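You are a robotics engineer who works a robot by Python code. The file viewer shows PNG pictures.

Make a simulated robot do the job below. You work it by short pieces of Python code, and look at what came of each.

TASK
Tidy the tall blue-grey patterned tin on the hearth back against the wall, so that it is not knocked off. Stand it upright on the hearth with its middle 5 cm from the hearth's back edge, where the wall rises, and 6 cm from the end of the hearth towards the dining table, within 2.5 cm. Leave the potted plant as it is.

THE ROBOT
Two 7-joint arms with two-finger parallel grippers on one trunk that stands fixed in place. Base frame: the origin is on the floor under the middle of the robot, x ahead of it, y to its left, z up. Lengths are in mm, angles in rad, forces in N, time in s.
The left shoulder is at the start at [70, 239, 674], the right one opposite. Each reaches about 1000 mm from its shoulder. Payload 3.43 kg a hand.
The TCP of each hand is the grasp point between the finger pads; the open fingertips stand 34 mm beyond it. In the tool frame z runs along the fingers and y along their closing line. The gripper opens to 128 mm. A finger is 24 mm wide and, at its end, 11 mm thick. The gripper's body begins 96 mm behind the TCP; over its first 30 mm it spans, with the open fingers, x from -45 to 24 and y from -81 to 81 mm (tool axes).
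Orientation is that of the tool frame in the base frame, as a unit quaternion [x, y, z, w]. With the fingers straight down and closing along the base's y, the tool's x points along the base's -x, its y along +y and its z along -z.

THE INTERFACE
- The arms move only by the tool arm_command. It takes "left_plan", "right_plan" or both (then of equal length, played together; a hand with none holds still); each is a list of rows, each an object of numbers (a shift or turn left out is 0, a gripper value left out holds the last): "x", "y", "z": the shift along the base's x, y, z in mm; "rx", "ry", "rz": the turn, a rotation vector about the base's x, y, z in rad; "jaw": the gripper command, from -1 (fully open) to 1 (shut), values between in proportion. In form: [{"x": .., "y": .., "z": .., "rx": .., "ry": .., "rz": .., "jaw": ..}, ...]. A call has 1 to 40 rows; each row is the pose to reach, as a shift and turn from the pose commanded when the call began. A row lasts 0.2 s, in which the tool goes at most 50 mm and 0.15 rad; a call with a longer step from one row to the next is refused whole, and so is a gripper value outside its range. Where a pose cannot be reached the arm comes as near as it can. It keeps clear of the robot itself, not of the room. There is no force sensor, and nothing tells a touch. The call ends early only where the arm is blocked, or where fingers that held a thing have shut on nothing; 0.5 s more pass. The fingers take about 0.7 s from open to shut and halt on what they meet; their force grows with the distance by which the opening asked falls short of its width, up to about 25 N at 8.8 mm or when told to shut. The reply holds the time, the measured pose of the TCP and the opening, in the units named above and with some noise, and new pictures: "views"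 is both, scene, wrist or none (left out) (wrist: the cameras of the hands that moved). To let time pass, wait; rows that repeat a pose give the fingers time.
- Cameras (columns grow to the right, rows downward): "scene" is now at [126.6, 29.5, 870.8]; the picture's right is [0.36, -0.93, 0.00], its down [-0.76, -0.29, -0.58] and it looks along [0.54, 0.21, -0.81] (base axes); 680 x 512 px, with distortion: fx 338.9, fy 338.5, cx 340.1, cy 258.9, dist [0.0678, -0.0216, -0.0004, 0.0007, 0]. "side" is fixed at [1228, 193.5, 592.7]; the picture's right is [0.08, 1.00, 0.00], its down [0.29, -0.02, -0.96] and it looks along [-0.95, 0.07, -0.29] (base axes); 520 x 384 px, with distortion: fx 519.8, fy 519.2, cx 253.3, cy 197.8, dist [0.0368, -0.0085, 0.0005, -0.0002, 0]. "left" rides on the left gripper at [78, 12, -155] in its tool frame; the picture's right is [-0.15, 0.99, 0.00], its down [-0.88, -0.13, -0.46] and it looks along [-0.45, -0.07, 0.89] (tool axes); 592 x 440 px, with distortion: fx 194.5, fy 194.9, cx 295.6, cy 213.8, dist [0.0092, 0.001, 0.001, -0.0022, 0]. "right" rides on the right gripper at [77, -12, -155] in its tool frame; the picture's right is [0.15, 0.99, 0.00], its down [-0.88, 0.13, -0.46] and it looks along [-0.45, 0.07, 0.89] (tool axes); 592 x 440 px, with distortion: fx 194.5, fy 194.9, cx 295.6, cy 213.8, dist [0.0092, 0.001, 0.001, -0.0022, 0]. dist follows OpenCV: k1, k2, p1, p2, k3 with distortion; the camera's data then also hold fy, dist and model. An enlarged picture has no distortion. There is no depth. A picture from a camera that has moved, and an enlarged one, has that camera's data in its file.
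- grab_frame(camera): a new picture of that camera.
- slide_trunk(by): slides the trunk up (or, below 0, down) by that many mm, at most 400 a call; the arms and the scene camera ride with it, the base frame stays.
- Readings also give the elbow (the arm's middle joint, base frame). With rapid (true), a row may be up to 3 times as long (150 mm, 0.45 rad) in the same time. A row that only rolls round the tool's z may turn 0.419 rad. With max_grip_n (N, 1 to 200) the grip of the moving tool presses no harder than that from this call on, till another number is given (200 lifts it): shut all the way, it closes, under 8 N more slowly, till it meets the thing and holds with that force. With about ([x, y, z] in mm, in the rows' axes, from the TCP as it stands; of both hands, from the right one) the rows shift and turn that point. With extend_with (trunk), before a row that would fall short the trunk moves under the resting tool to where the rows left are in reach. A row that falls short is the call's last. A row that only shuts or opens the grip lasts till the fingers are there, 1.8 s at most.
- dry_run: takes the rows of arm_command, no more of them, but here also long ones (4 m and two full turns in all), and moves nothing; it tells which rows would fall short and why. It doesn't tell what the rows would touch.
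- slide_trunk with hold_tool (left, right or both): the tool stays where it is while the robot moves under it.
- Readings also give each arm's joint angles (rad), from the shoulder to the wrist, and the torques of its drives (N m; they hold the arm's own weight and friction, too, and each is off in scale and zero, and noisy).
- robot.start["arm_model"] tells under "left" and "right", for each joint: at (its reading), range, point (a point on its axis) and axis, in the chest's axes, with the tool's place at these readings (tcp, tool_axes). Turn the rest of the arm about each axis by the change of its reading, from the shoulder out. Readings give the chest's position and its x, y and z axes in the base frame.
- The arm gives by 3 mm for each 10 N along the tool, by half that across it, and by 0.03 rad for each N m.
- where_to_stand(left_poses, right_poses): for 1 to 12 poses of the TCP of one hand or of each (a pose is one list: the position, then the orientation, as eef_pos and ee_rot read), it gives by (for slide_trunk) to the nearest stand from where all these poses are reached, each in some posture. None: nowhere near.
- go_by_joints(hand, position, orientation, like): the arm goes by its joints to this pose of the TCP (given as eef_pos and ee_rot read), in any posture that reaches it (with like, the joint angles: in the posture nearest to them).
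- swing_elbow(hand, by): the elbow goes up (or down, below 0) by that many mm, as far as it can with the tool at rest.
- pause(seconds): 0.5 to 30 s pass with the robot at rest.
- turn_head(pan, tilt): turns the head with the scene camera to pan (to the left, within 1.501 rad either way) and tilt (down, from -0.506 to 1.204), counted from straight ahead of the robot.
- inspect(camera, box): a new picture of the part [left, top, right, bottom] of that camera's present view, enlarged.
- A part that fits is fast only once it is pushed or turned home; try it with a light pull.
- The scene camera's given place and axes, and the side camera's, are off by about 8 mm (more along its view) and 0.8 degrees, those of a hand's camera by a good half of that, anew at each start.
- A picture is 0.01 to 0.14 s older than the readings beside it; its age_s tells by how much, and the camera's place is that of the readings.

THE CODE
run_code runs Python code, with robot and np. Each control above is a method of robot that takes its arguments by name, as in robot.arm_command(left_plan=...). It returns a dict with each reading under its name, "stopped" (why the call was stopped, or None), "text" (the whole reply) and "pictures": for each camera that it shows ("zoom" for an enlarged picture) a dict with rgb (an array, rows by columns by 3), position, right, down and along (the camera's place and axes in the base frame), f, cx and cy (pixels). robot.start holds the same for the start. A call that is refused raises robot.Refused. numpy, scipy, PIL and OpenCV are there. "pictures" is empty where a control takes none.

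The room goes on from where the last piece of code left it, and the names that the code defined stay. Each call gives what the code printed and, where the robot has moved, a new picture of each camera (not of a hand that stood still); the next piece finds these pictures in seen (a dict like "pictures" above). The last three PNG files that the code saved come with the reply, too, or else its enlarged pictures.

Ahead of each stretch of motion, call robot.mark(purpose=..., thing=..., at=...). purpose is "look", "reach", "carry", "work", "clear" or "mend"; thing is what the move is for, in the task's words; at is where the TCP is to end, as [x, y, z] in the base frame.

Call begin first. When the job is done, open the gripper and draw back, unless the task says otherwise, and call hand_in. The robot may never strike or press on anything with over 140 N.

Request:
begin()

```text
The code runs in /workdir/runs/start0.
time_s: 0.0
left_eef_pos: [347.5, 388.5, 460.1]
left_ee_rot: [0.0, 1.0, 0.0, -0.001]
left_grip_width: 128.1
left_joint angles: [0.483, 1.229, -0.218, 2.505, 1.616, -1.984, 1.063]
left_joint torques: [9.72, 12.09, 6.64, 0.46, 0.03, 0.02, 0.06]
left_elbow: [166.6, 637.4, 555.8]
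right_eef_pos: [520.4, 37.9, 445.5]
right_ee_rot: [0.001, 1.0, -0.001, 0.0]
right_grip_width: 128.1
right_joint angles: [1.23, 0.141, -1.138, 1.819, 1.307, -2.007, 1.543]
right_joint torques: [25.52, -2.69, 10.55, 3.52, 0.08, 0.06, 0.28]
right_elbow: [477.5, -271.2, 544.3]
trunk travel left (down, up): [-154.0, 786.0]
chest position: [3.0, 1.0, 678.9]
chest axes: [[1.0, 0.0002, -0.0032], [-0.0002, 1.0, -0.0015], [0.0032, 0.0015, 1.0]]
head pan, tilt: [0.365, 0.946]
at 0 s; pictures: scene, right, left, side
```

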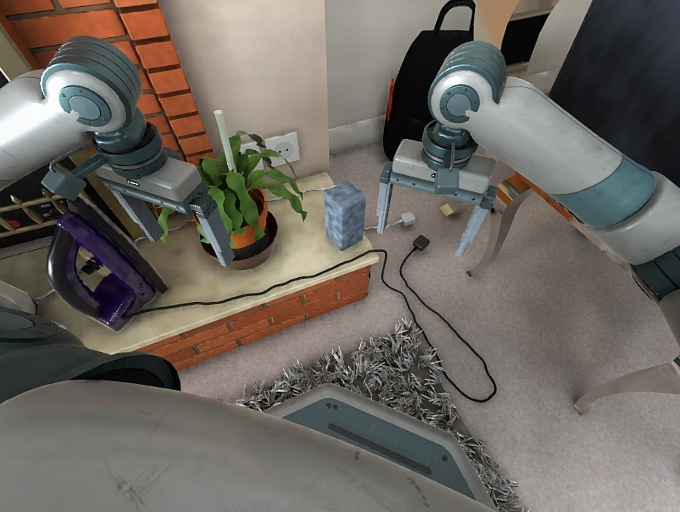

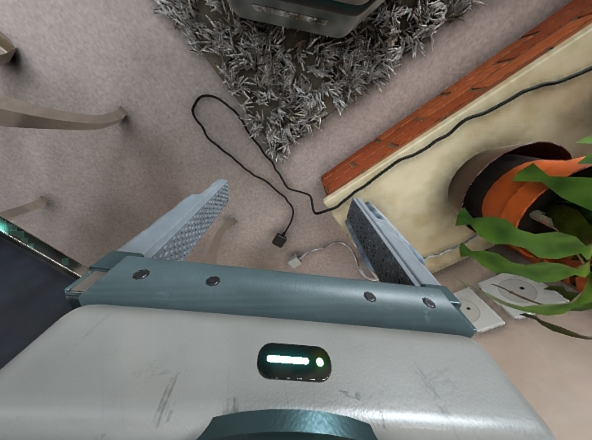

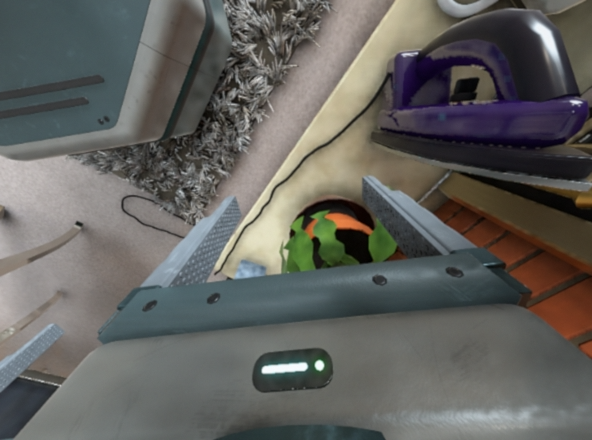

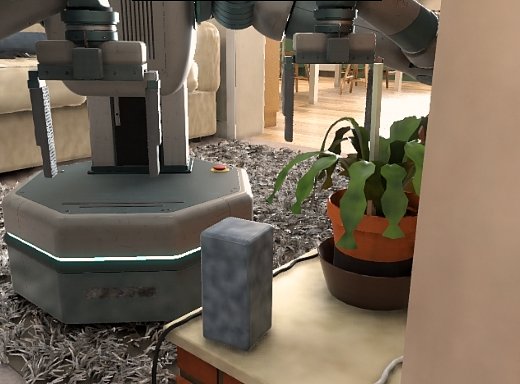

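```python
import numpy as np, cv2, json
from PIL import Image
S=robot.start
print(S.keys())
for k,v in S['pictures'].items():
    print(k,{a:(b if a!='rgb' else b.shape) for a,b in v.items()})
print(S['arm_model'])
Z={}
Z['s1']=robot.inspect(camera='scene',box=[280,150,420,290])['pictures']['zoom']
Z['d1']=robot.inspect(camera='side',box=[140,190,340,384])['pictures']['zoom']
Z['s2']=robot.inspect(camera='scene',box=[160,90,420,330])['pictures']['zoom']
for k,v in Z.items():
    print(k,{a:(b if a!='rgb' else b.shape) for a,b in v.items()})
```

```text
dict_keys(['stopped', 'text', 'time_s', 'left_eef_pos', 'left_ee_rot', 'left_grip_width', 'left_joint angles', 'left_joint torques', 'left_elbow', 'right_eef_pos', 'right_ee_rot', 'right_grip_width', 'right_joint angles', 'right_joint torques', 'right_elbow', 'trunk travel left (down, up)', 'chest position', 'chest axes', 'head pan, tilt', 'pictures', 'arm_model'])
scene {'position': array([126.6,  29.5, 870.8]), 'right': array([ 3.569e-01, -9.341e-01,  2.000e-04]), 'down': array([-0.7593, -0.2903, -0.5824]), 'along': array([ 0.5441,  0.2077, -0.8129]), 'f': 338.9, 'cx': 340.1, 'cy': 258.9, 'fy': 338.5, 'dist': array([ 0.0678, -0.0216, -0.0004,  0.0007,  0.    ]), 'model': 'radial', 'age_s': 0.079, 'rgb': (512, 680, 3)}
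right {'position': array([442.8,  27.2, 601.8]), 'right': array([-0.1469,  0.9892, -0.0016]), 'down': array([0.8812, 0.1316, 0.454 ]), 'along': array([ 0.4493,  0.0653, -0.891 ]), 'f': 194.5, 'cx': 295.6, 'cy': 213.8, 'fy': 194.9, 'dist': array([ 0.0092,  0.001 ,  0.001 , -0.0022,  0.    ]), 'model': 'radial', 'age_s': 0.087, 'rgb': (440, 592, 3)}
left {'position': array([270.5, 400.4, 615. ]), 'right': array([ 0.1478,  0.989 , -0.0015]), 'down': array([ 0.8809, -0.131 ,  0.455 ]), 'along': array([ 0.4498, -0.0686, -0.8906]), 'f': 194.5, 'cx': 295.6, 'cy': 213.8, 'fy': 194.9, 'dist': array([ 0.0092,  0.001 ,  0.001 , -0.0022,  0.    ]), 'model': 'radial', 'age_s': 0.087, 'rgb': (440, 592, 3)}
side {'position': array([1228. ,  193.5,  592.7]), 'right': array([0.0756, 0.9971, 0.    ]), 'down': array([ 0.2911, -0.0221, -0.9564]), 'along': array([-0.9537,  0.0723, -0.2919]), 'f': 519.8, 'cx': 253.3, 'cy': 197.8, 'fy': 519.2, 'dist': array([ 0.0368, -0.0085,  0.0005, -0.0002,  0.    ]), 'model': 'radial', 'age_s': 0.081, 'rgb': (384, 520, 3)}
{'left': {'at': [0.48415, 1.22889, -0.21764, 2.50472, 1.6167, -1.98392, 1.06308], 'range': [[-1.15192, 2.96706], [-0.40143, 2.56563], [-2.56563, 2.56563], [0.03491, 2.51327], [-2.86234, 2.86234], [-2.00713, 2.00713], [-3.00197, 3.00197]], 'point': [[67.9, 162.3, -4.7], [67.9, 238.5, -4.6], [88.1, 359.6, -42.5], [166.4, 639.9, -121.9], [242.4, 570.0, -77.0], [343.8, 386.6, 15.0], [344.1, 386.7, -40.0]], 'axis': [[0.0, -1.0, -0.0015], [0.8835, -0.0007, 0.4683], [-0.157, -0.9425, 0.2949], [0.24, -0.3261, -0.9144], [-0.4434, 0.8011, -0.4021], [-0.8737, -0.4864, -0.0057], [-0.0053, -0.0022, 1.0]], 'slides': [False, False, False, False, False, False, False], 'tcp': [345.1, 387.1, -221.0], 'tool_axes': [[-1.0, -0.0002, -0.0053], [-0.0002, 1.0,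 0.0022], [0.0053, 0.0022, -1.0]]}, 'right': {'at': [1.23081, 0.14207, -1.13795, 1.81863, 1.30725, -2.00678, 1.54287], 'range': [[-1.15192, 2.96706], [-0.40143, 2.56563], [-2.56563, 2.56563], [0.03491, 2.51327], [-2.86234, 2.86234], [-2.00713, 2.00713], [-3.00197, 3.00197]], 'point': [[67.9, -164.3, -5.2], [67.9, -240.4, -5.3], [187.9, -258.6, -47.4], [476.6, -271.6, -134.0], [510.7, -171.3, -95.8], [515.9, 35.9, 1.3], [516.2, 36.0, -53.7]], 'axis': [[0.0, -1.0, -0.0015], [-0.3305, 0.0014, -0.9438], [0.9343, -0.1411, -0.3274], [0.244, -0.4165, 0.8758], [0.0228, 0.9053, 0.4242], [0.9996, -0.0279, 0.0058], [0.0058, 0.002, -1.0]], 'slides': [False, False, False, False, False, False, False], 'tcp': [517.3, 36.3, -234.7], 'tool_axes': [[-1.0, 0.0, -0.0058], [0.0, 1.0, 0.002], [0.0058, 0.002, -1.0]]}}
s1 {'position': array([126.6,  29.5, 870.8]), 'right': array([ 3.569e-01, -9.341e-01,  2.000e-04]), 'down': array([-0.7593, -0.2903, -0.5824]), 'along': array([ 0.5441,  0.2077, -0.8129]), 'f': 1247.9, 'cx': 304.0, 'cy': 398.6, 'age_s': 0.079, 'rgb': (513, 680, 3)}
d1 {'position': array([1228. ,  193.5,  592.7]), 'right': array([0.0756, 0.9971, 0.    ]), 'down': array([ 0.2911, -0.0221, -0.9564]), 'along': array([-0.9537,  0.0723, -0.2919]), 'f': 1036.1, 'cx': 286.2, 'cy': 15.4, 'age_s': 0.081, 'rgb': (385, 520, 3)}
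s2 {'position': array([126.6,  29.5, 870.8]), 'right': array([ 3.569e-01, -9.341e-01,  2.000e-04]), 'down': array([-0.7593, -0.2903, -0.5824]), 'along': array([ 0.5441,  0.2077, -0.8129]), 'f': 733.1, 'cx': 445.5, 'cy': 359.6, 'age_s': 0.079, 'rgb': (513, 680, 3)}
at 0 s; pictures: 002_zoom.png, 003_zoom.png, 004_zoom.png
```

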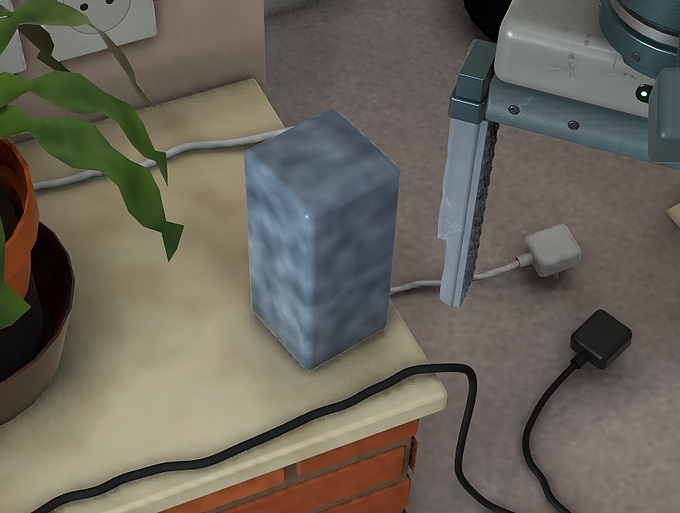

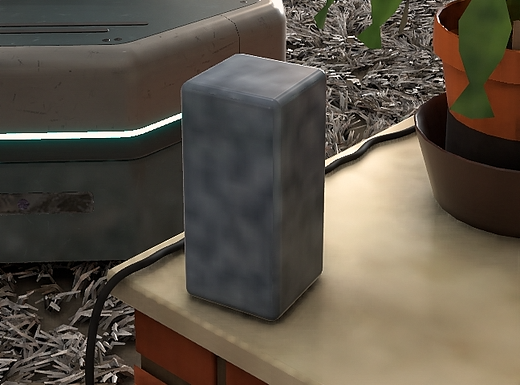

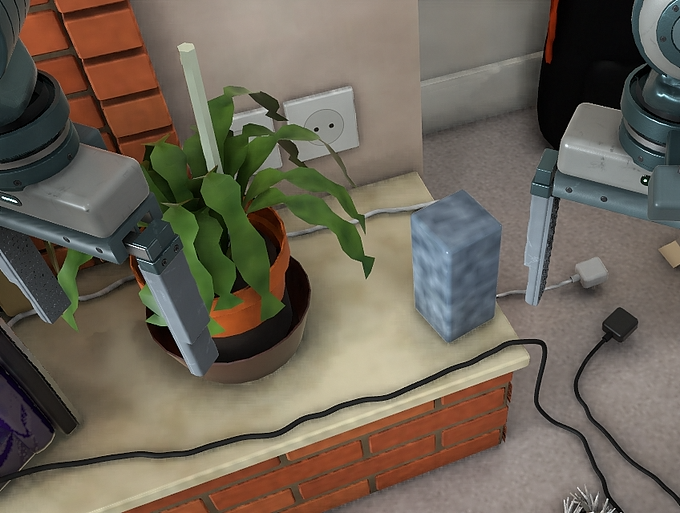

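```python
def ray(c,u,v):
    if 'dist' in c:
        K=np.array([[c['f'],0,c['cx']],[0,c['fy'],c['cy']],[0,0,1]])
        p=cv2.undistortPoints(np.array([[[u,v]]],float),K,np.array(c['dist'],float))[0,0]
    else:
        p=[(u-c['cx'])/c['f'],(v-c['cy'])/c['f']]
    d=c['right']*p[0]+c['down']*p[1]+c['along']
    return np.array(c['position'],float),d/np.linalg.norm(d)
def onz(c,u,v,z):
    o,d=ray(c,u,v); return o+d*(z-o[2])/d[2]
def tri(*obs):
    A=np.zeros((3,3));b=np.zeros(3)
    R=[ray(*o) for o in obs]
    for o,d in R:
        M=np.eye(3)-np.outer(d,d);A+=M;b+=M@o
    p=np.linalg.solve(A,b)
    return p.round(1),[round(float(np.linalg.norm(np.cross(p-o,d))),1) for o,d in R]
def proj(c,P):
    P=np.atleast_2d(np.array(P,float))-c['position']
    q=np.stack([P@c['right'],P@c['down'],P@c['along']],1)
    if 'dist' in c:
        K=np.array([[c['f'],0,c['cx']],[0,c['fy'],c['cy']],[0,0,1]])
        return cv2.projectPoints(q,np.zeros(3),np.zeros(3),K,np.array(c['dist'],float))[0][:,0]
    return np.stack([c['f']*q[:,0]/q[:,2]+c['cx'],c['f']*q[:,1]/q[:,2]+c['cy']],1)
P0=S['pictures']
print('hearth corner',tri((Z['s1'],446,391),(Z['d1'],108,270),(P0['right'],325,203)))
print('hearth corner',tri((Z['s1'],446,391),(Z['d1'],108,270)))
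print('tin top near robot',tri((Z['s1'],310,212),(Z['d1'],239,53)))
print('tin top right',tri((Z['s1'],400,168),(Z['d1'],180,83)))
print('tin top far',tri((Z['s1'],332,108),(Z['d1'],279,100)))
print('tin top left',tri((Z['s1'],244,151),(Z['d1'],327,70)))
print('tin bottom right',tri((Z['s1'],387,328),(Z['d1'],186,294)))
print('tin bottom left',tri((Z['s1'],252,310),(Z['d1'],323,273)))
Z['s3']=robot.inspect(camera='scene',box=[270,150,360,220])['pictures']['zoom']
Z['r1']=robot.inspect(camera='right',box=[290,150,520,340])['pictures']['zoom']
Z['d2']=robot.inspect(camera='side',box=[240,60,480,384])['pictures']['zoom']
```

```text
hearth corner (array([599.2, 115.2, 221.7]), [2.9, 4.8, 1.9])
hearth corner (array([598.7, 116.1, 221.9]), [3.9, 3.9])
tin top near robot (array([583.6, 205.9, 368.8]), [5.6, 5.6])
tin top right (array([634. , 169.2, 368.5]), [4.6, 4.6])
tin top far (array([669.2, 225.3, 368.3]), [6.7, 6.7])
tin top left (array([618. , 260. , 367.1]), [5.9, 5.9])
tin bottom right (array([634.2, 168.8, 222.5]), [4.6, 4.6])
tin bottom left (array([617.2, 259.5, 222.8]), [5.3, 5.3])
at 0 s; pictures: 005_zoom.png, 006_zoom.png, 007_zoom.png
```

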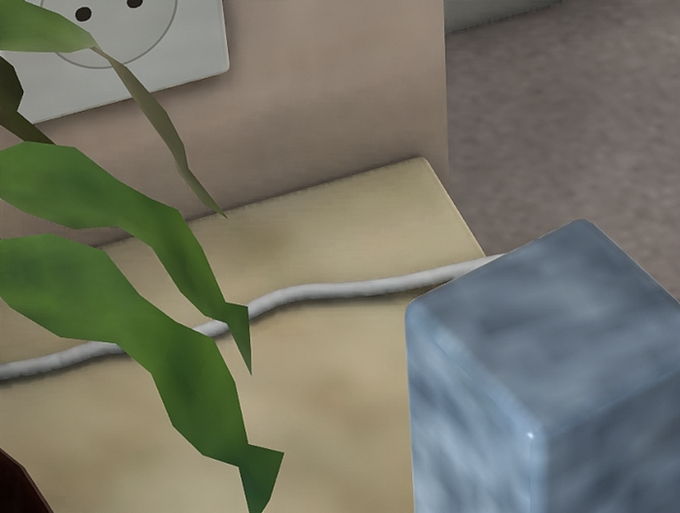

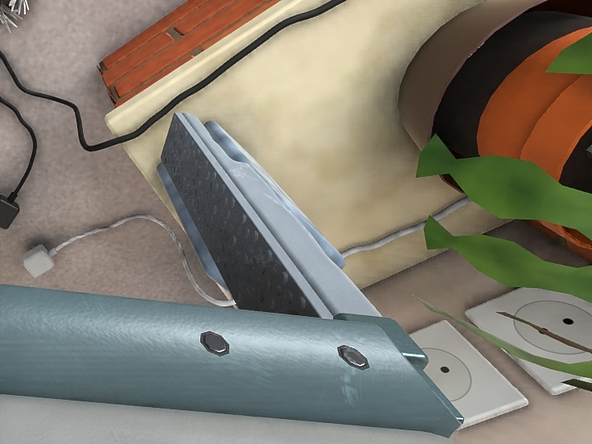

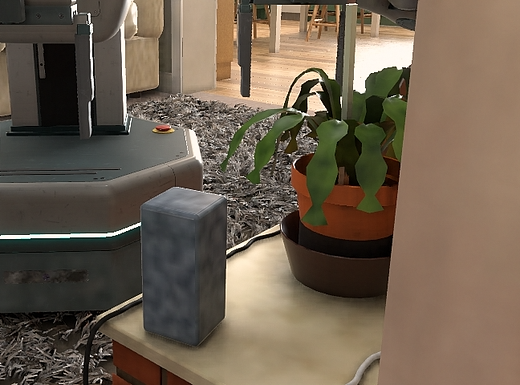

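```python
zh=222
s3=Z['s3'];s1=Z['s1'];s2=Z['s2']
BC=onz(s3,426,156,zh);print('back corner',BC)
for uv in [(228,211),(100,246)]: print('back edge',onz(s3,*uv,zh))
print('end edge',onz(s3,484,254,zh),onz(s1,392,300,zh),onz(s1,446,391,zh))
print('front edge',onz(s1,300,439,zh),onz(s2,200,468,zh))
print('cable',[onz(s3,*uv,zh+4).round() for uv in [(495,259),(440,275),(380,287),(300,293),(255,310),(205,330),(100,350),(5,372)]])
print('cable (side)',[onz(Z['d2'],*uv,zh+4).round() for uv in [(352,382),(362,365),(378,354)]])
print('cable (right)',[onz(Z['r1'],*uv,zh+4).round() for uv in [(345,254),(380,243),(420,226),(465,202),(232,303)]])
print('back edge (right)',[onz(Z['r1'],*uv,zh).round() for uv in [(362,289),(440,253),(505,224)]])
print('leaf tips', tri((s1,168,261),(Z['d2'],222,171),(Z['r1'],416,177)), tri((s1,167,185),(Z['d2'],250,183),(Z['r1'],427,249)), tri((s3,226,218),(Z['r1'],414,296)))
print('fingers',proj(P0['scene'],[[520.4,37.9+69,445.5-34],[520.4,37.9-69,445.5-34]]),proj(P0['side'],[[520.4,37.9+69,445.5-34],[520.4,37.9-69,445.5-34],[347.5,388.5-69,460.1-34]]))
Z['d3']=robot.inspect(camera='side',box=[10,110,190,230])['pictures']['zoom']
Z['s4']=robot.inspect(camera='scene',box=[360,160,500,270])['pictures']['zoom']
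Z['d4']=robot.inspect(camera='side',box=[255,100,435,260])['pictures']['zoom']
```

```text
back corner [836.16931677 341.7512468  222.        ]
back edge [779.63396359 400.60422204 222.        ]
back edge [744.48856838 437.61623727 222.        ]
end edge [792.31029316 300.16945854 222.        ] [658.97974443 168.89833242 222.        ] [599.04178103 112.2108178  222.        ]
front edge [530.95096368 186.51820976 222.        ] [351.96847194 374.13693506 222.        ]
cable [array([787., 294., 226.]), array([772., 310., 226.]), array([758., 328., 226.]), array([744., 354., 226.]), array([730., 366., 226.]), array([714., 379., 226.]), array([691., 410., 226.]), array([669., 437., 226.])]
cable (side) [array([742., 371., 226.]), array([716., 389., 226.]), array([700., 411., 226.])]
cable (right) [array([706., 387., 226.]), array([687., 416., 226.]), array([661., 445., 226.]), array([628., 474., 226.]), array([790., 293., 226.])]
back edge (right) [array([753., 431., 222.]), array([693., 489., 222.]), array([649., 534., 222.])]
leaf tips (array([536.1, 265. , 367.3]), [10.9, 5.4, 9.3]) (array([584.2, 290.7, 370.4]), [10.5, 4.1, 8.0]) (array([638.4, 321.1, 361. ]), [1.2, 1.2])
fingers [[378.42752775 228.57832467]
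 [457.21779447 250.62054533]] [[152.39408948 175.63509449]
 [ 49.46160337 177.49971868]
 [287.52605545 140.06338834]]
at 0 s; pictures: 008_zoom.png, 009_zoom.png, 010_zoom.png
```

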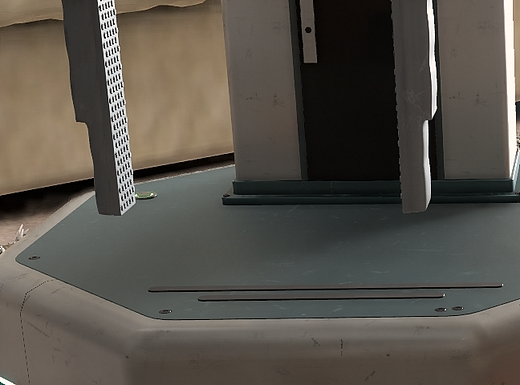

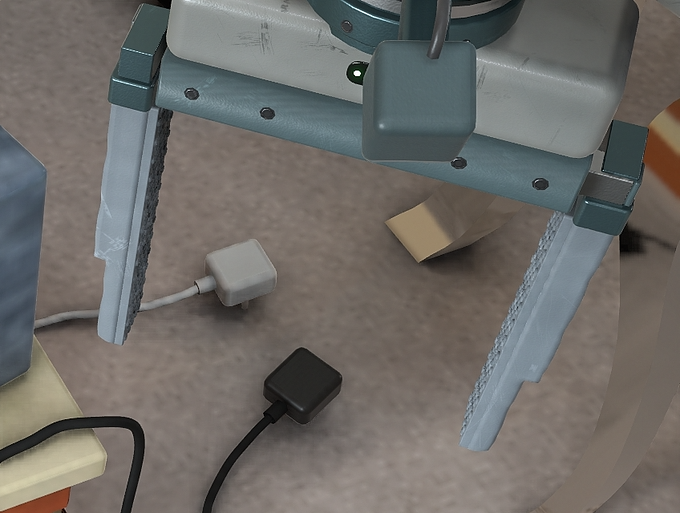

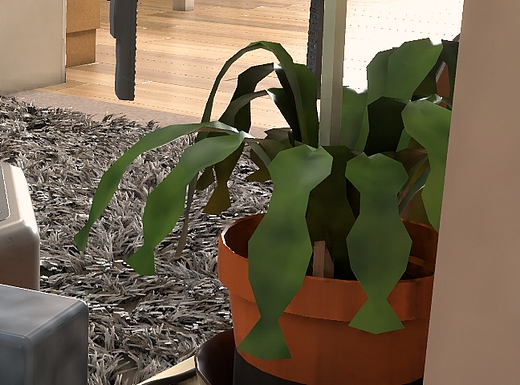

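```python
Z['d5']=robot.inspect(camera='side',box=[260,0,450,140])['pictures']['zoom']
Z['s5']=robot.inspect(camera='scene',box=[380,0,680,280])['pictures']['zoom']
Z['l1']=robot.inspect(camera='left',box=[300,0,592,260])['pictures']['zoom']
```

```text
at 0 s; pictures: 011_zoom.png, 012_zoom.png, 013_zoom.png
```

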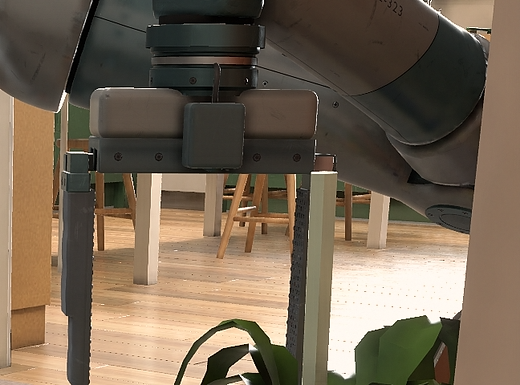

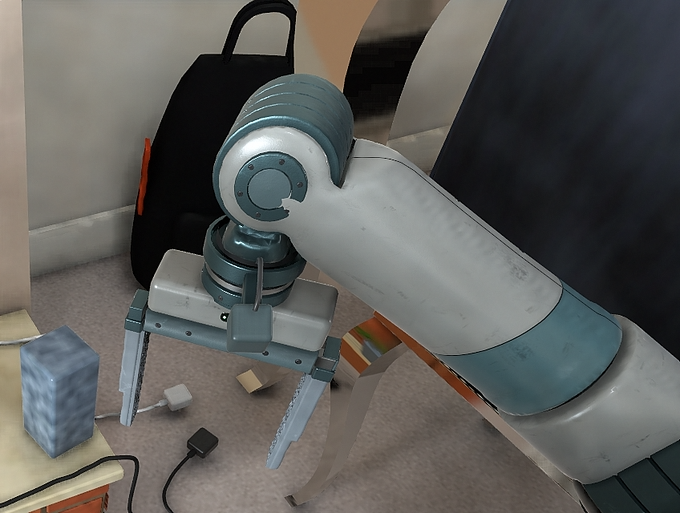

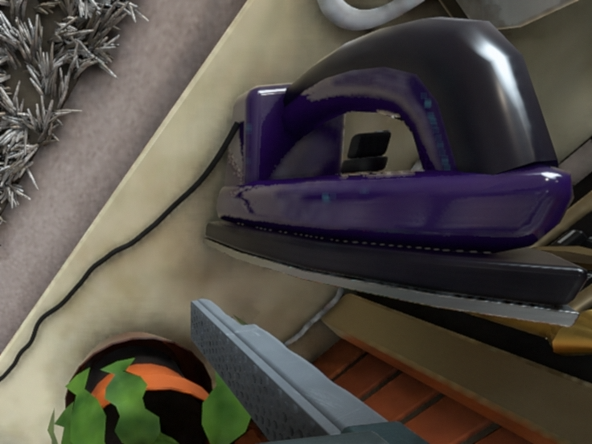

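```python
print([onz(Z['d5'],*uv,0).round() for uv in [(146,284),(212,236),(377,248)]])
robot.mark(purpose='look',thing='dining table',at=[520.4,37.9,445.5])
r=robot.turn_head(pan=-0.7,tilt=0.35)
HR=r['pictures']['scene']
print(r['text'])
```

```text
[array([-3704.,  1138.,     0.]), array([-5551.,  1799.,     0.]), array([-4914.,  2376.,     0.])]
time_s: 1.7
left_eef_pos: [347.8, 388.7, 460.4]
left_ee_rot: [0.0, 1.0, -0.001, -0.001]
left_grip_width: 128.1
left_joint angles: [0.485, 1.229, -0.218, 2.503, 1.618, -1.984, 1.063]
left_joint torques: [10.22, 12.09, 6.82, 0.5, 0.05, 0.02, 0.07]
left_elbow: [165.4, 642.5, 557.1]
right_eef_pos: [520.3, 37.5, 445.4]
right_ee_rot: [0.001, 1.0, -0.001, -0.001]
right_grip_width: 128.1
right_joint angles: [1.23, 0.143, -1.138, 1.819, 1.307, -2.007, 1.543]
right_joint torques: [26.17, -3.2, 10.37, 3.6, 0.01, 0.03, 0.25]
right_elbow: [477.5, -271.2, 544.3]
trunk travel left (down, up): [-154.0, 786.0]
chest position: [3.0, 1.0, 678.9]
chest axes: [[1.0, 0.0, -0.0032], [0.0, 1.0, -0.0014], [0.0032, 0.0014, 1.0]]
head pan, tilt: [-0.698, 0.351]
at 2 s; pictures: scene, side
```

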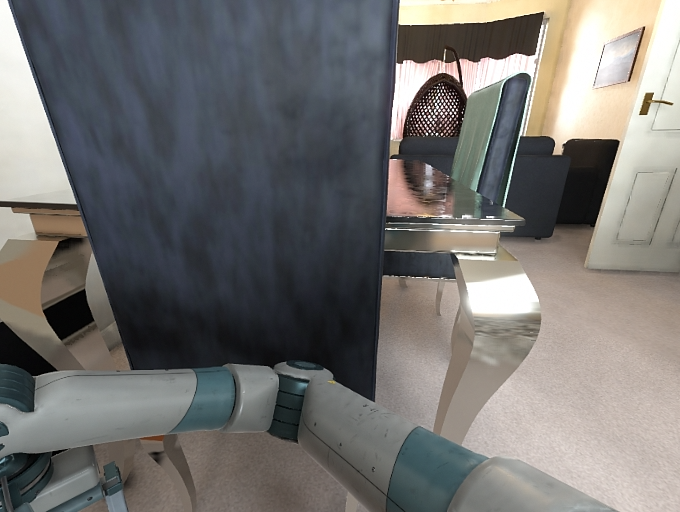

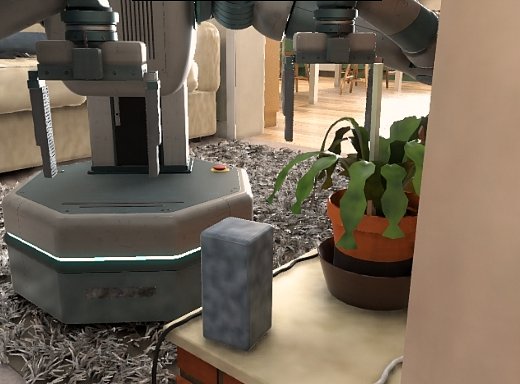

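```python
robot.mark(purpose='look',thing='tin on the hearth',at=[520.4,37.9,445.5])
r=robot.turn_head(pan=0.3,tilt=0.7)
H2=r['pictures']['scene'];R0=r
print('chair feet',onz(P0['scene'],469,274,0),onz(P0['scene'],578,411,0),onz(P0['scene'],448,213,0))
print('chair feet r',onz(P0['right'],125,117,0),onz(P0['right'],46,203,0),onz(P0['right'],232,222,0))
Z['s6']=robot.inspect(camera='scene',box=[190,150,400,360])['pictures']['zoom']
Z['s7']=robot.inspect(camera='scene',box=[265,240,365,350])['pictures']['zoom']
```

```text
chair feet [ 796.28226936 -133.4125166     0.        ] [ 499.39761726 -420.9249665     0.        ] [ 1.02623256e+03 -2.76030442e+01 -1.13686838e-13]
chair feet r [ 520.27247139 -434.61139096    0.        ] [ 827.24976926 -749.7599758     0.        ] [ 811.60123154 -146.54587987    0.        ]
at 3 s; pictures: scene, side, 017_zoom.png, 018_zoom.png
```

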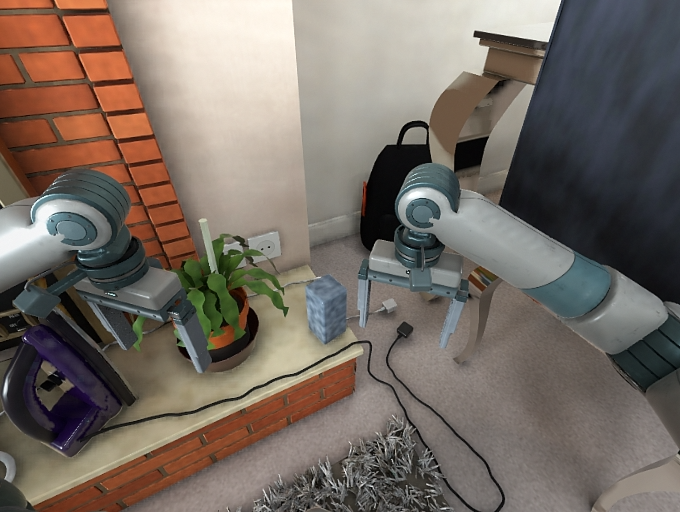

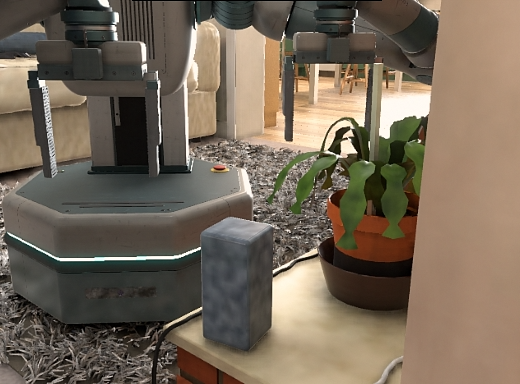

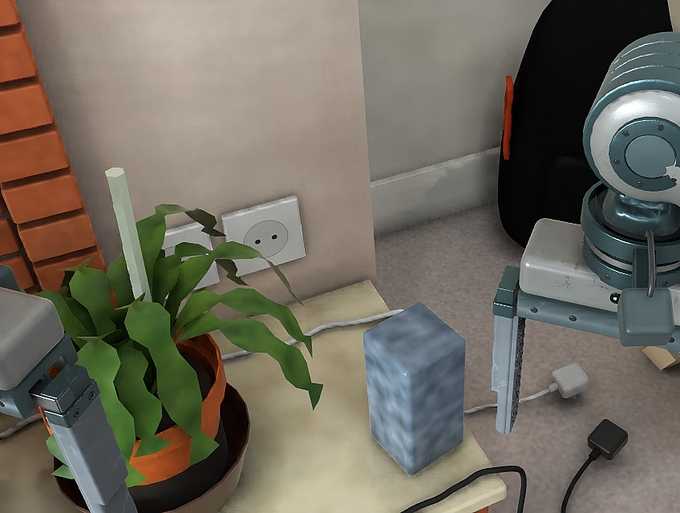

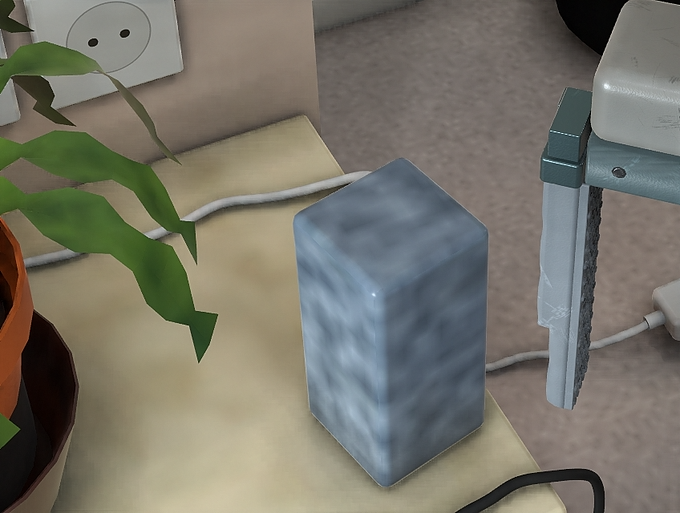

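```python
from scipy.optimize import least_squares
from scipy.spatial.transform import Rotation as Rot
def corr(c,p):
    M=np.stack([c['right'],c['down'],c['along']],1)
    M2=M@Rot.from_rotvec(p[3:6]).as_matrix()
    d=dict(c);d['position']=np.array(c['position'])+M@p[:3]
    d['right'],d['down'],d['along']=M2[:,0],M2[:,1],M2[:,2]
    return d
Z['S']=P0['scene'];Z['R']=P0['right'];Z['L']=P0['left'];Z['D']=P0['side']
camof=lambda k:{'s':0,'d':1,'r':2,'l':3}[k[0].lower()]
known=[('d3',(108.5,214),(532.4,37.9-69.5,411.5)),('d3',(414,212),(532.4,37.9+69.5,411.5)),
('s4',(110.5,342),(508.4,37.9+69.5,411.5)),('s4',(474,448),(508.4,37.9-69.5,411.5)),
('d4',(125,100),(359.5,388.5-69.5,426.1)),('s7',(560,406),(508.3,37.5+69.5,411.4))]
pts={'hc':[('s1',446,391),('d1',108,270),('r1',106,117)],
't1':[('s1',310,212),('d1',239,53),('s7',378,290)],
't2':[('s1',400,168),('d1',180,83),('s7',489,229)],
't3':[('s1',332,108),('d1',279,100),('s7',402,156)],
't4':[('s1',244,151),('d1',327,70),('s7',292,215)],
'leafA':[('s1',168,261),('r1',416,177),('s7',199,363)],
'leafB':[('s1',167,185),('r1',427,249),('s7',196,266)],
'leafC':[('s3',226,218),('r1',414,296),('s7',179,163)],
'bplug':[('s4',303,381),('R',280,239.5)],
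'wplug':[('s4',241,268),('r1',37,259)],
'stick':[('s2',186,47),('d5',324,172),('s6',115,172)],
}
names=list(pts)
x0=np.concatenate([np.zeros(24)]+[tri(*[(Z[k],u,v) for k,u,v in pts[n]])[0] for n in names])
sig=np.array([[5,5,8,.009,.009,.009],[5,5,8,.009,.009,.009],[3,3,4,.005,.005,.005],[3,3,4,.005,.005,.005]]).ravel()
def res(x):
    C=x[:24].reshape(4,6);X=x[24:].reshape(-1,3);r=list(x[:24]/sig)
    for k,uv,P in known:
        c=corr(Z[k],C[camof(k)]);r+=list((proj(c,P)[0]-uv)/c['f']/0.002)
    for n,P in zip(names,X):
        for k,u,v in pts[n]:
            c=corr(Z[k],C[camof(k)]);r+=list((proj(c,P)[0]-(u,v))/c['f']/0.003)
    return np.array(r)
o=least_squares(res,x0,loss='soft_l1',x_scale='jac')
C=o.x[:24].reshape(4,6);print(C.round(3));print(res(o.x).round(1))
for n,P in zip(names,o.x[24:].reshape(-1,3)):print(n,P.round(1),proj(corr(Z['d4'],C[1]),P).round())
```

```text
[[-4.6130e+00 -1.3960e+00 -1.5649e+01 -5.0000e-03 -6.0000e-03 -7.0000e-03]
 [-2.3560e+00  1.9460e+00 -3.0200e+00  1.0000e-03  1.0000e-03 -3.0000e-03]
 [ 4.0390e+00 -9.8760e+00  3.5630e+00 -2.0000e-03  5.0000e-03 -8.0000e-03]
 [ 0.0000e+00  0.0000e+00 -0.0000e+00  0.0000e+00  0.0000e+00  0.0000e+00]]
[-0.9 -0.3 -2.  -0.6 -0.6 -0.7 -0.5  0.4 -0.4  0.1  0.1 -0.4  1.3 -3.3
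  0.9 -0.4  1.  -1.6  0.   0.  -0.   0.   0.   0.   0.4  0.8 -0.3 -0.1
 -0.1 -0.3 -0.6 -0.1  0.4 -0.6  0.6  0.9  0.1  4.9 -1.   0.   0.7  0.6
 -0.2 -0.2 -0.1  0.   0.1  0.2  0.2 -0.1  0.4 -0.1  0.3  0.2 -0.3 -0.5
 -0.6  0.2 -0.3  0.2 -0.3 -0.3  0.   0.   0.3  0.3 -0.3 -3.5 -0.2 -1.
  0.  -3.7 -0.2 -3.4 -0.1 -1.   0.2 -3.6 -0.6  2.9  0.   1.2  0.3  3.8
 -0.2 -0.1 -0.1 -0.   0.7  1.2  0.4  0.4 -0.2 -0.4  0.1 -0.1  0.3  0.6]
hc [586.8 114.8 212.6] [[-179.  543.]]
t1 [580.9 209.6 367.7] [[-17. 281.]]
t2 [633.2 172.7 367.3] [[-87. 317.]]
t3 [667.5 229.3 367.7] [[ 29. 338.]]
t4 [614.1 264.7 366.5] [[ 89. 301.]]
leafA [540.3 281.6 349.8] [[103. 285.]]
leafB [581.  299.4 366. ] [[145. 280.]]
leafC [636.7 336.4 347.7] [[231. 347.]]
bplug [782.1  35.9  96.6] [[-384. 1007.]]
wplug [868.3  94.2  84.3] [[-283. 1216.]]
stick [533.5 410.1 562. ] [[340. -88.]]
at 3 s; pictures: none, as the robot has not moved
```

```python
known=known
pts['hc']=[('s1',446,391),('d1',108,270),('r1',110,129)]
for k in ['bplug','wplug','leafA','leafB','leafC']: pts.pop(k)
names=list(pts)
x0=np.concatenate([np.zeros(24)]+[tri(*[(Z[k],u,v) for k,u,v in pts[n]])[0] for n in names])
o=least_squares(res,x0,loss='soft_l1',x_scale='jac')
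C=o.x[:24].reshape(4,6);np.set_printoptions(suppress=True,linewidth=150);print(C.round(3));print(res(o.x).round(1))
for n,P in zip(names,o.x[24:].reshape(-1,3)):print(n,P.round(1))
cc=lambda k:corr(Z[k],C[camof(k)])
print('A',tri((cc('s7'),199,363),(cc('d4'),78,248)),tri((cc('s7'),199,363),(cc('r1'),416,177)),tri((cc('s7'),199,363),(cc('r1'),435,135)))
print('B',tri((cc('s7'),196,266),(cc('d4'),153,275)),tri((cc('s7'),196,266),(cc('r1'),430,216)))
print('C',tri((cc('s7'),179,163),(cc('d4'),240,350)),tri((cc('s7'),179,163),(cc('r1'),414,296)))
print('Ctop',tri((cc('s7'),100,66),(cc('d4'),275,160)))
zh=221
BC=onz(cc('s7'),305,114,zh);print(BC,onz(cc('s3'),426,156,zh),onz(cc('s3'),100,246,zh),onz(cc('s1'),446,391,zh))
print('plug',onz(cc('s4'),303,381,20),onz(cc('R'),280,239.5,20))
```

```text
[[ -3.693   2.273 -16.254   0.001  -0.007  -0.009]
 [ -1.774   1.663  -3.36    0.001   0.001  -0.005]
 [  3.011  -3.092  -0.792   0.003   0.003  -0.   ]
 [ -0.     -0.     -0.      0.     -0.      0.   ]]
[-0.7  0.5 -2.   0.1 -0.8 -1.  -0.4  0.3 -0.4  0.1  0.1 -0.6  1.  -1.  -0.2  0.6  0.6 -0.1 -0.  -0.  -0.   0.  -0.   0.   0.3  0.5 -0.4 -0.2 -0.
 -0.3 -0.7  0.   0.3 -0.5  0.3  0.8  0.5 -0.6 -0.2  0.2  0.3 -0.3 -0.1 -0.1 -0.1  0.  -0.   0.1  0.3 -0.   0.4 -0.1  0.2  0.1 -0.2 -0.4 -0.5  0.2
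 -0.4  0.1 -0.1 -0.2  0.  -0.   0.2  0.2 -0.  -0.3  0.  -0.   0.1  0.4]
hc [599.4 118.8 219.3]
t1 [581.1 209.9 367.8]
t2 [633.8 173.1 367.5]
t3 [668.  229.9 368. ]
t4 [614.3 265.1 366.7]
stick [532.2 410.4 562.4]
A (array([518.9, 269.3, 366.2]), [0.3, 0.3]) (array([543.1, 284. , 345.7]), [7.9, 7.9]) (array([515.3, 267.3, 368.5]), [1.9, 1.9])
B (array([573.9, 301.3, 364.7]), [4.7, 4.7]) (array([567. , 293.1, 368.6]), [1.6, 1.6])
C (array([645.8, 340.3, 350.7]), [1.2, 1.2]) (array([647.1, 342.5, 347.8]), [1.5, 1.5])
Ctop (array([612.9, 357.7, 439.6]), [3.4, 3.4])
[836.64723719 357.94851    221.        ] [835.3979036  356.29312868 221.        ] [740.71129003 453.04317847 221.        ] [595.97221988 119.21081974 221.        ]
plug [850.2635181   37.45977401  20.        ] [840.01989648  33.93000446  20.        ]
at 3 s; pictures: none, as the robot has not moved
```

```python
def toolR(yaw,tilt):
    yaw=np.radians(yaw);tilt=np.radians(tilt)
    R0=Rot.from_quat([0,1,0,0])
    return Rot.from_euler('z',yaw)*Rot.from_euler('y',-tilt)*R0
print(toolR(44,50).as_matrix().round(2))
cur={'p':np.array(R0['right_eef_pos']),'R':Rot.from_quat(R0['right_ee_rot'])}
def row(p,R,jaw=None,base=None):
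    b=base or cur
    d=np.array(p,float)-b['p'];rv=(R*b['R'].inv()).as_rotvec()
    r=dict(x=float(d[0]),y=float(d[1]),z=float(d[2]),rx=float(rv[0]),ry=float(rv[1]),rz=float(rv[2]))
    if jaw is not None:r['jaw']=float(jaw)
    return r
for tilt in [35,40,45,50,55,60]:
    rows=[row([570,140,420],toolR(56,tilt)),row([620,213,342],toolR(56,tilt)),row([630,205,370],toolR(52,tilt)),row([753,356,365],toolR(44,tilt)),row([753,356,342],toolR(44,tilt))]
    r=robot.dry_run(right_plan=rows);print(tilt,r['text'])
print(r.keys())
```

```text
[[-0.46 -0.69  0.55]
 [-0.45  0.72  0.53]
 [-0.77  0.   -0.64]]
35 right hand would fall short: row 4, 5 (row 4: joint 2 at its end (1 is at the shoulder); short by 30.0 mm and 0.017 rad; no clear posture reaches the last pose from here; with extend_with the robot looks for a place from which the rows are in reach)
40 right hand would fall short: row 4, 5 (row 4: joint 2 at its end (1 is at the shoulder); short by 16.0 mm and 0.017 rad; no clear posture reaches the last pose from here; with extend_with the robot looks for a place from which the rows are in reach)
45 right hand would fall short: row 4, 5 (row 4: joint 2 at its end (1 is at the shoulder); short by 4.0 mm and 0.0 rad; the last pose is in reach with the trunk moved by -50.0 mm; with extend_with the robot looks for a place from which the rows are in reach)
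50 every row is in reach
55 every row is in reach
60 every row is in reach
dict_keys(['stopped', 'text', 'every row is in reach', 'pictures'])
at 3 s; pictures: scene, side
```

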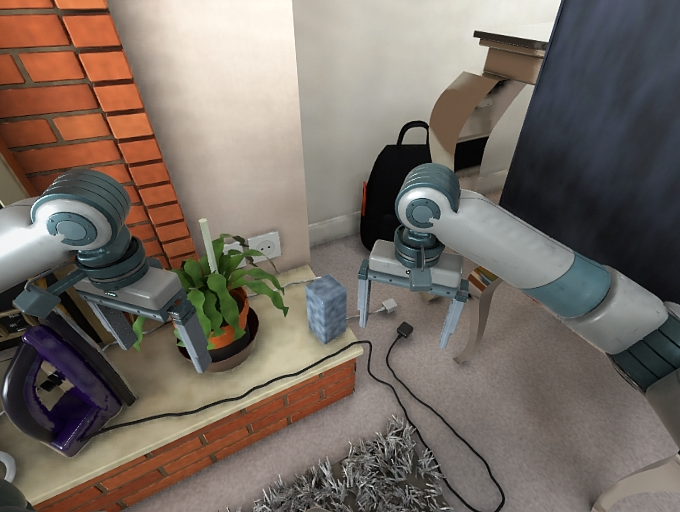

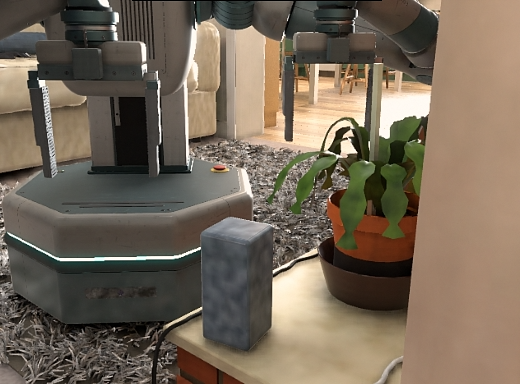

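```python
BC=np.array([836,355,221.]);a=np.radians(44.5);U=np.array([np.cos(a),np.sin(a),0]);V=np.array([-np.sin(a),np.cos(a),0])
def huv(P):
    P=np.array(P,float);return np.array([(P-BC)@U,(P-BC)@V,P[2]]).round(1)
def onu(c,u,v,uu):
    o,d=ray(c,u,v);t=(uu-(o-BC)@U)/(d@U);return o+t*d
for uu in (-369,-345):
    print([huv(onu(H2,*p,uu)) for p in [(560,0),(530,100),(500,205)]],[huv(onu(HR,*p,uu)) for p in [(18,0),(130,365)]])
print(huv(R0['right_elbow']),huv(HR['position']))
def smooth(s):return s*s*(3-2*s)
from scipy.spatial.transform import Slerp
TILT=50
Rg=toolR(56,TILT);zt=Rg.as_matrix()[:,2]
G=np.array([621.5,215,342]);PG=G-105*zt
N=12;rows=[]
sl=Slerp([0,1],Rot.concatenate([cur['R'],Rg]))
def ease(N):
    w=np.minimum(np.minimum(np.arange(1,N+1),np.arange(N,0,-1)),2.5);return np.cumsum(w)/w.sum()
for s in ease(N):
    s=min(s,1);p=cur['p']+(PG-cur['p'])*s;R=sl(s);rows.append(row(p,R,-1+0.4*s))
    M=R.as_matrix();print(p.round(),(p+M@[0,70,34]).round(),(p+M@[0,-70,34]).round(),(p+M@[0,0,-236]).round())
print(robot.dry_run(right_plan=rows)['text'],(Rg*cur['R'].inv()).magnitude())
```

```text
[array([-369. , -233.9,  853.2]), array([-369. , -244.4,  738.1]), array([-369. , -264.1,  554.6])] [array([-369. , -269.3, 1067.2]), array([-369. , -292.5,  527.3])]
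[array([-345. , -266.9,  850.6]), array([-345. , -278.1,  727.7]), array([-345. , -299.1,  531.7])] [array([-345. , -295.2, 1075.1]), array([-345. , -319.8,  504.9])]
[-694.6 -195.4  544.3] [-796.5  193.3  926.4]
[522.  42. 444.] [521. 112. 411.] [526. -28. 409.] [516.  38. 680.]
[527.  50. 441.] [522. 122. 410.] [537. -17. 404.] [506.  38. 676.]
[532.  61. 438.] [524. 133. 409.] [551.  -4. 399.] [495.  37. 670.]
[538.  72. 434.] [525. 144. 408.] [565.  10. 395.] [485.  34. 661.]
[543.  82. 431.] [526. 154. 406.] [579.  25. 392.] [478.  30. 652.]
[548.  93. 427.] [527. 164. 404.] [592.  41. 389.] [471.  26. 640.]
[554. 104. 424.] [528. 174. 402.] [605.  57. 387.] [467.  20. 627.]
[559. 114. 421.] [529. 183. 399.] [617.  74. 386.] [466.  15. 613.]
[565. 125. 417.] [530. 191. 396.] [628.  92. 386.] [466.  10. 598.]
[570. 136. 414.] [531. 200. 393.] [638. 109. 386.] [469.   4. 582.]
[574. 144. 411.] [532. 206. 389.] [646. 124. 387.] [473.   0. 568.]
[577. 148. 409.] [533. 209. 388.] [649. 131. 388.] [475.  -2. 561.]
every row is in reach 1.2895865342341755
at 3 s; pictures: scene, side
```

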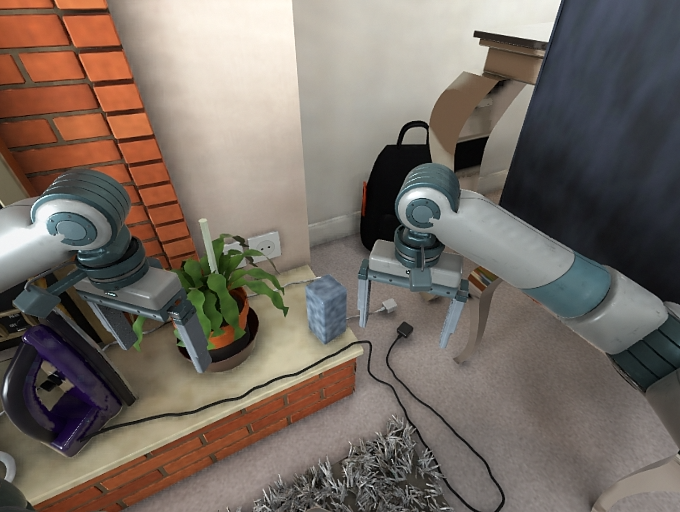

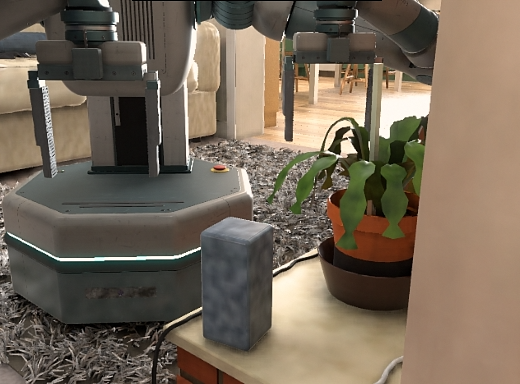

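```python
Z['r2']=robot.inspect(camera='right',box=[0,190,160,380])['pictures']['zoom']
HRc=corr(HR,C[0])
o1,d1=ray(HRc,397,0);_,d2=ray(HRc,376,400);n=np.cross(d1,d2)
for uv in [(0,243),(75,275)]:
    o2,d=ray(cc('R'),*uv);print(huv(o2+d*((o1-o2)@n)/(d@n)))
A=np.array([np.cos(np.radians(56)),np.sin(np.radians(56)),0])
PG=G-25*A+[0,0,78]
W0=cur['p']+cur['R'].apply([0,0,-236]);W1=PG+Rg.apply([0,0,-236])
rows=[]
for s in ease(12):
    s=min(s,1);R=sl(s);p=W0+(W1-W0)*s+R.apply([0,0,236]);p[2]=cur['p'][2]+(PG[2]-cur['p'][2])*s
    rows.append(row(p,R,-1+0.4*s));M=R.as_matrix()
    print(p.round(),(p+M@[0,70,34]).round(),(p+M@[0,-70,34]).round(),(p+M@[0,0,-236]).round())
print(robot.dry_run(right_plan=rows)['text'])
```

```text
[ -842.2 -1240.8   -97. ]
[ -1367.8 -17563.4  -9443.2]
[527.  42. 444.] [526. 112. 411.] [530. -28. 409.] [520.  38. 680.]
[540.  51. 442.] [535. 122. 412.] [550. -17. 406.] [519.  39. 677.]
[555.  64. 440.] [546. 136. 412.] [574.  -1. 402.] [518.  39. 672.]
[568.  78. 438.] [556. 150. 411.] [596.  16. 398.] [516.  40. 665.]
[580.  93. 435.] [563. 165. 411.] [616.  36. 396.] [515.  41. 656.]
[590. 109. 433.] [569. 180. 410.] [634.  57. 394.] [514.  41. 645.]
[598. 125. 430.] [572. 195. 408.] [649.  79. 394.] [512.  42. 634.]
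[604. 142. 428.] [574. 210. 407.] [662. 102. 394.] [511.  42. 620.]
[608. 158. 425.] [573. 225. 404.] [671. 125. 394.] [509.  43. 606.]
[609. 175. 423.] [570. 239. 402.] [677. 149. 396.] [508.  44. 591.]
[608. 188. 421.] [566. 250. 399.] [680. 167. 397.] [507.  44. 578.]
[608. 194. 420.] [564. 255. 398.] [680. 177. 398.] [506.  44. 572.]
every row is in reach
at 3 s; pictures: scene, side, 029_zoom.png
```

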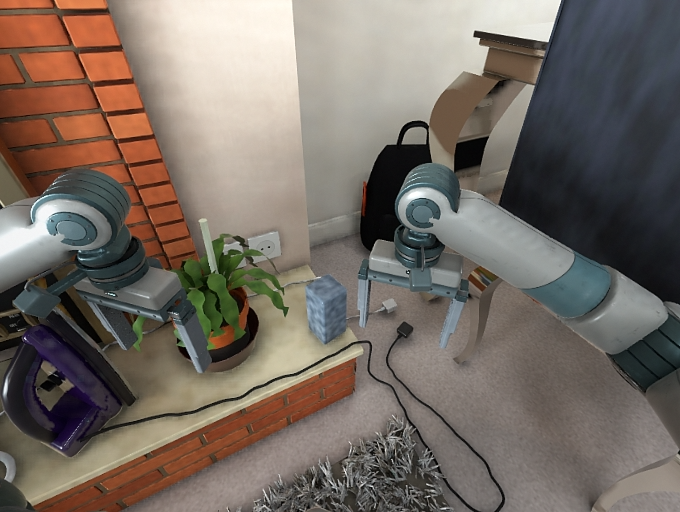

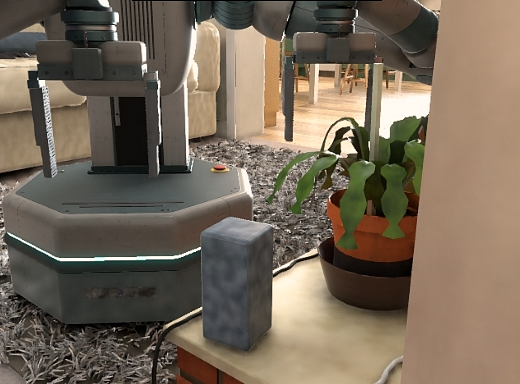

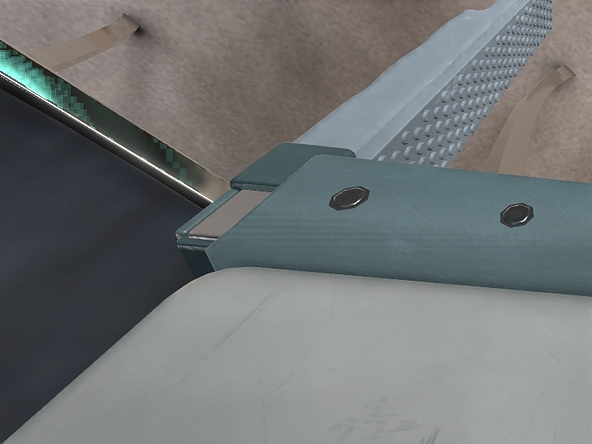

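```python
def vz(c,u,v):
    o,d=ray(c,u,v);return np.array([(o-BC)@V,o[2]]),np.array([d@V,d[2]])
def cross(a,b):
    t=np.linalg.solve(np.stack([a[1],-b[1]],1),b[0]-a[0]);return a[0]+t[0]*a[1]
print(cross(vz(cc('r2'),100,101),vz(cc('s5'),470,402)))
print(cross(vz(cc('r2'),100,145),vz(cc('s5'),500,411)))
```

```text
[-298.29690521  390.17104334]
[-292.1113574   411.23772278]
at 3 s; pictures: none, as the robot has not moved
```

```python
AM=S['arm_model']['right'];CP=np.array(R0['chest position']);CA=np.array(R0['chest axes']).T
def fk(q):
    Rm=np.eye(3);t=np.zeros(3);Pj=[]
    for i in range(7):
        p=np.array(AM['point'][i]);ax=np.array(AM['axis'][i]);ax=ax/np.linalg.norm(ax)
        Pj.append(CP+CA@(Rm@p+t))
        Ri=Rot.from_rotvec(ax*(q[i]-AM['at'][i])).as_matrix()
        t=t+Rm@(p-Ri@p);Rm=Rm@Ri
    return CP+CA@(Rm@np.array(AM['tcp'])+t),Rot.from_matrix(CA@Rm@np.array(AM['tool_axes']).T),Pj
lo,hi=np.array(AM['range']).T
def ik(p,R,q0,wv=0):
    def f(q):
        P,Rr,Pj=fk(q);return np.r_[P-p,300*(Rr*R.inv()).as_rotvec(),(0.01 if wv else 2)*(q-q0),wv*((Pj[3]-BC)@V+400)]
    return least_squares(f,np.clip(q0,lo+1e-4,hi-1e-4),bounds=(lo,hi)).x
for back in (25,0):
    PG=G-back*A+[0,0,76];W1=PG+Rg.apply([0,0,-236]);q=np.array(R0['right_joint angles']);rows=[]
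    for s in ease(12):
        s=min(s,1);R=sl(s);p=W0+(W1-W0)*s+R.apply([0,0,236]);p[2]=cur['p'][2]+(PG[2]-cur['p'][2])*s
        rows.append(row(p,R,-1+0.4*s))
        q=ik(p,R,q);qw=ik(p,R,q,0.02)
        print(p.round(),q.round(2),huv(fk(q)[2][3]),huv(fk(qw)[2][3]))
    print()
```

```text
[527.  42. 444.] [ 1.24  0.14 -1.14  1.81  1.28 -1.99  1.5 ] [-691.8 -196.4  546.9] [-700.8 -228.5  677. ]
[540.  51. 442.] [ 1.24  0.14 -1.16  1.81  1.23 -1.93  1.41] [-692.8 -197.9  548.5] [-700.5 -228.3  675.4]
[555.  64. 440.] [ 1.25  0.15 -1.18  1.82  1.16 -1.86  1.31] [-694.2 -199.3  549. ] [-700.1 -227.9  672.5]
[568.  78. 437.] [ 1.24  0.15 -1.2   1.82  1.09 -1.77  1.21] [-695.9 -200.2  547.7] [-699.6 -227.6  668.8]
[580.  93. 434.] [ 1.24  0.16 -1.22  1.82  1.03 -1.69  1.12] [-697.7 -200.6  544.7] [-699.2 -227.1  664.1]
[590. 109. 432.] [ 1.23  0.16 -1.23  1.82  0.97 -1.6   1.03] [-699.9 -200.5  540.2] [-698.7 -226.6  658.6]
[598. 125. 429.] [ 1.22  0.17 -1.25  1.82  0.91 -1.5   0.95] [-702.2 -199.9  534.4] [-698.2 -225.9  652.4]
[604. 142. 426.] [ 1.2   0.17 -1.27  1.82  0.86 -1.41  0.87] [-704.9 -198.9  527.5] [-697.7 -225.   645.4]
[608. 158. 424.] [ 1.18  0.17 -1.29  1.82  0.8  -1.3   0.79] [-707.7 -197.6  519.7] [-697.2 -223.8  637.8]
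[609. 175. 421.] [ 1.16  0.17 -1.31  1.81  0.76 -1.2   0.71] [-710.8 -195.9  511.5] [-696.7 -222.4  629.7]
[608. 188. 419.] [ 1.15  0.18 -1.32  1.81  0.72 -1.11  0.65] [-713.3 -194.3  504.7] [-696.2 -221.1  622.8]
[608. 194. 418.] [ 1.14  0.18 -1.33  1.81  0.71 -1.07  0.62] [-714.6 -193.5  501.4] [-696.  -220.4  619.3]

[527.  43. 444.] [ 1.24  0.14 -1.14  1.81  1.28 -1.99  1.5 ] [-691.2 -196.   547.2] [-700.1 -228.   677. ]
[541.  53. 442.] [ 1.25  0.14 -1.16  1.81  1.23 -1.93  1.41] [-690.9 -196.6  549.2] [-698.5 -226.7  675.4]
[558.  68. 440.] [ 1.25  0.14 -1.18  1.8   1.16 -1.85  1.3 ] [-690.8 -196.8  550.2] [-696.4 -225.1  672.5]
[573.  84. 437.] [ 1.25  0.14 -1.2   1.79  1.09 -1.77  1.2 ] [-690.8 -196.5  549.4] [-694.4 -223.5  668.7]
[586. 101. 434.] [ 1.24  0.14 -1.22  1.79  1.03 -1.68  1.11] [-691.1 -195.7  546.9] [-692.4 -221.7  664.1]
[597. 119. 432.] [ 1.24  0.14 -1.24  1.78  0.97 -1.59  1.02] [-691.5 -194.4  542.9] [-690.3 -219.9  658.5]
[607. 137. 429.] [ 1.22  0.14 -1.26  1.77  0.91 -1.49  0.93] [-692.2 -192.7  537.5] [-688.3 -217.8  652.2]
[614. 156. 426.] [ 1.21  0.14 -1.27  1.76  0.86 -1.39  0.85] [-693.1 -190.5  531. ] [-686.2 -215.6  645.1]
[619. 175. 424.] [ 1.19  0.13 -1.29  1.75  0.81 -1.28  0.77] [-694.1 -187.9  523.7] [-684.2 -213.1  637.4]
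[622. 193. 421.] [ 1.17  0.13 -1.31  1.74  0.77 -1.18  0.69] [-695.3 -185.   515.9] [-682.1 -210.3  629.2]
[622. 208. 419.] [ 1.16  0.13 -1.32  1.73  0.73 -1.09  0.63] [-696.4 -182.4  509.5] [-680.5 -207.8  622.2]
[622. 215. 418.] [ 1.15  0.13 -1.33  1.72  0.72 -1.04  0.59] [-696.9 -181.1  506.4] [-679.7 -206.5  618.6]
at 3 s; pictures: none, as the robot has not moved
```

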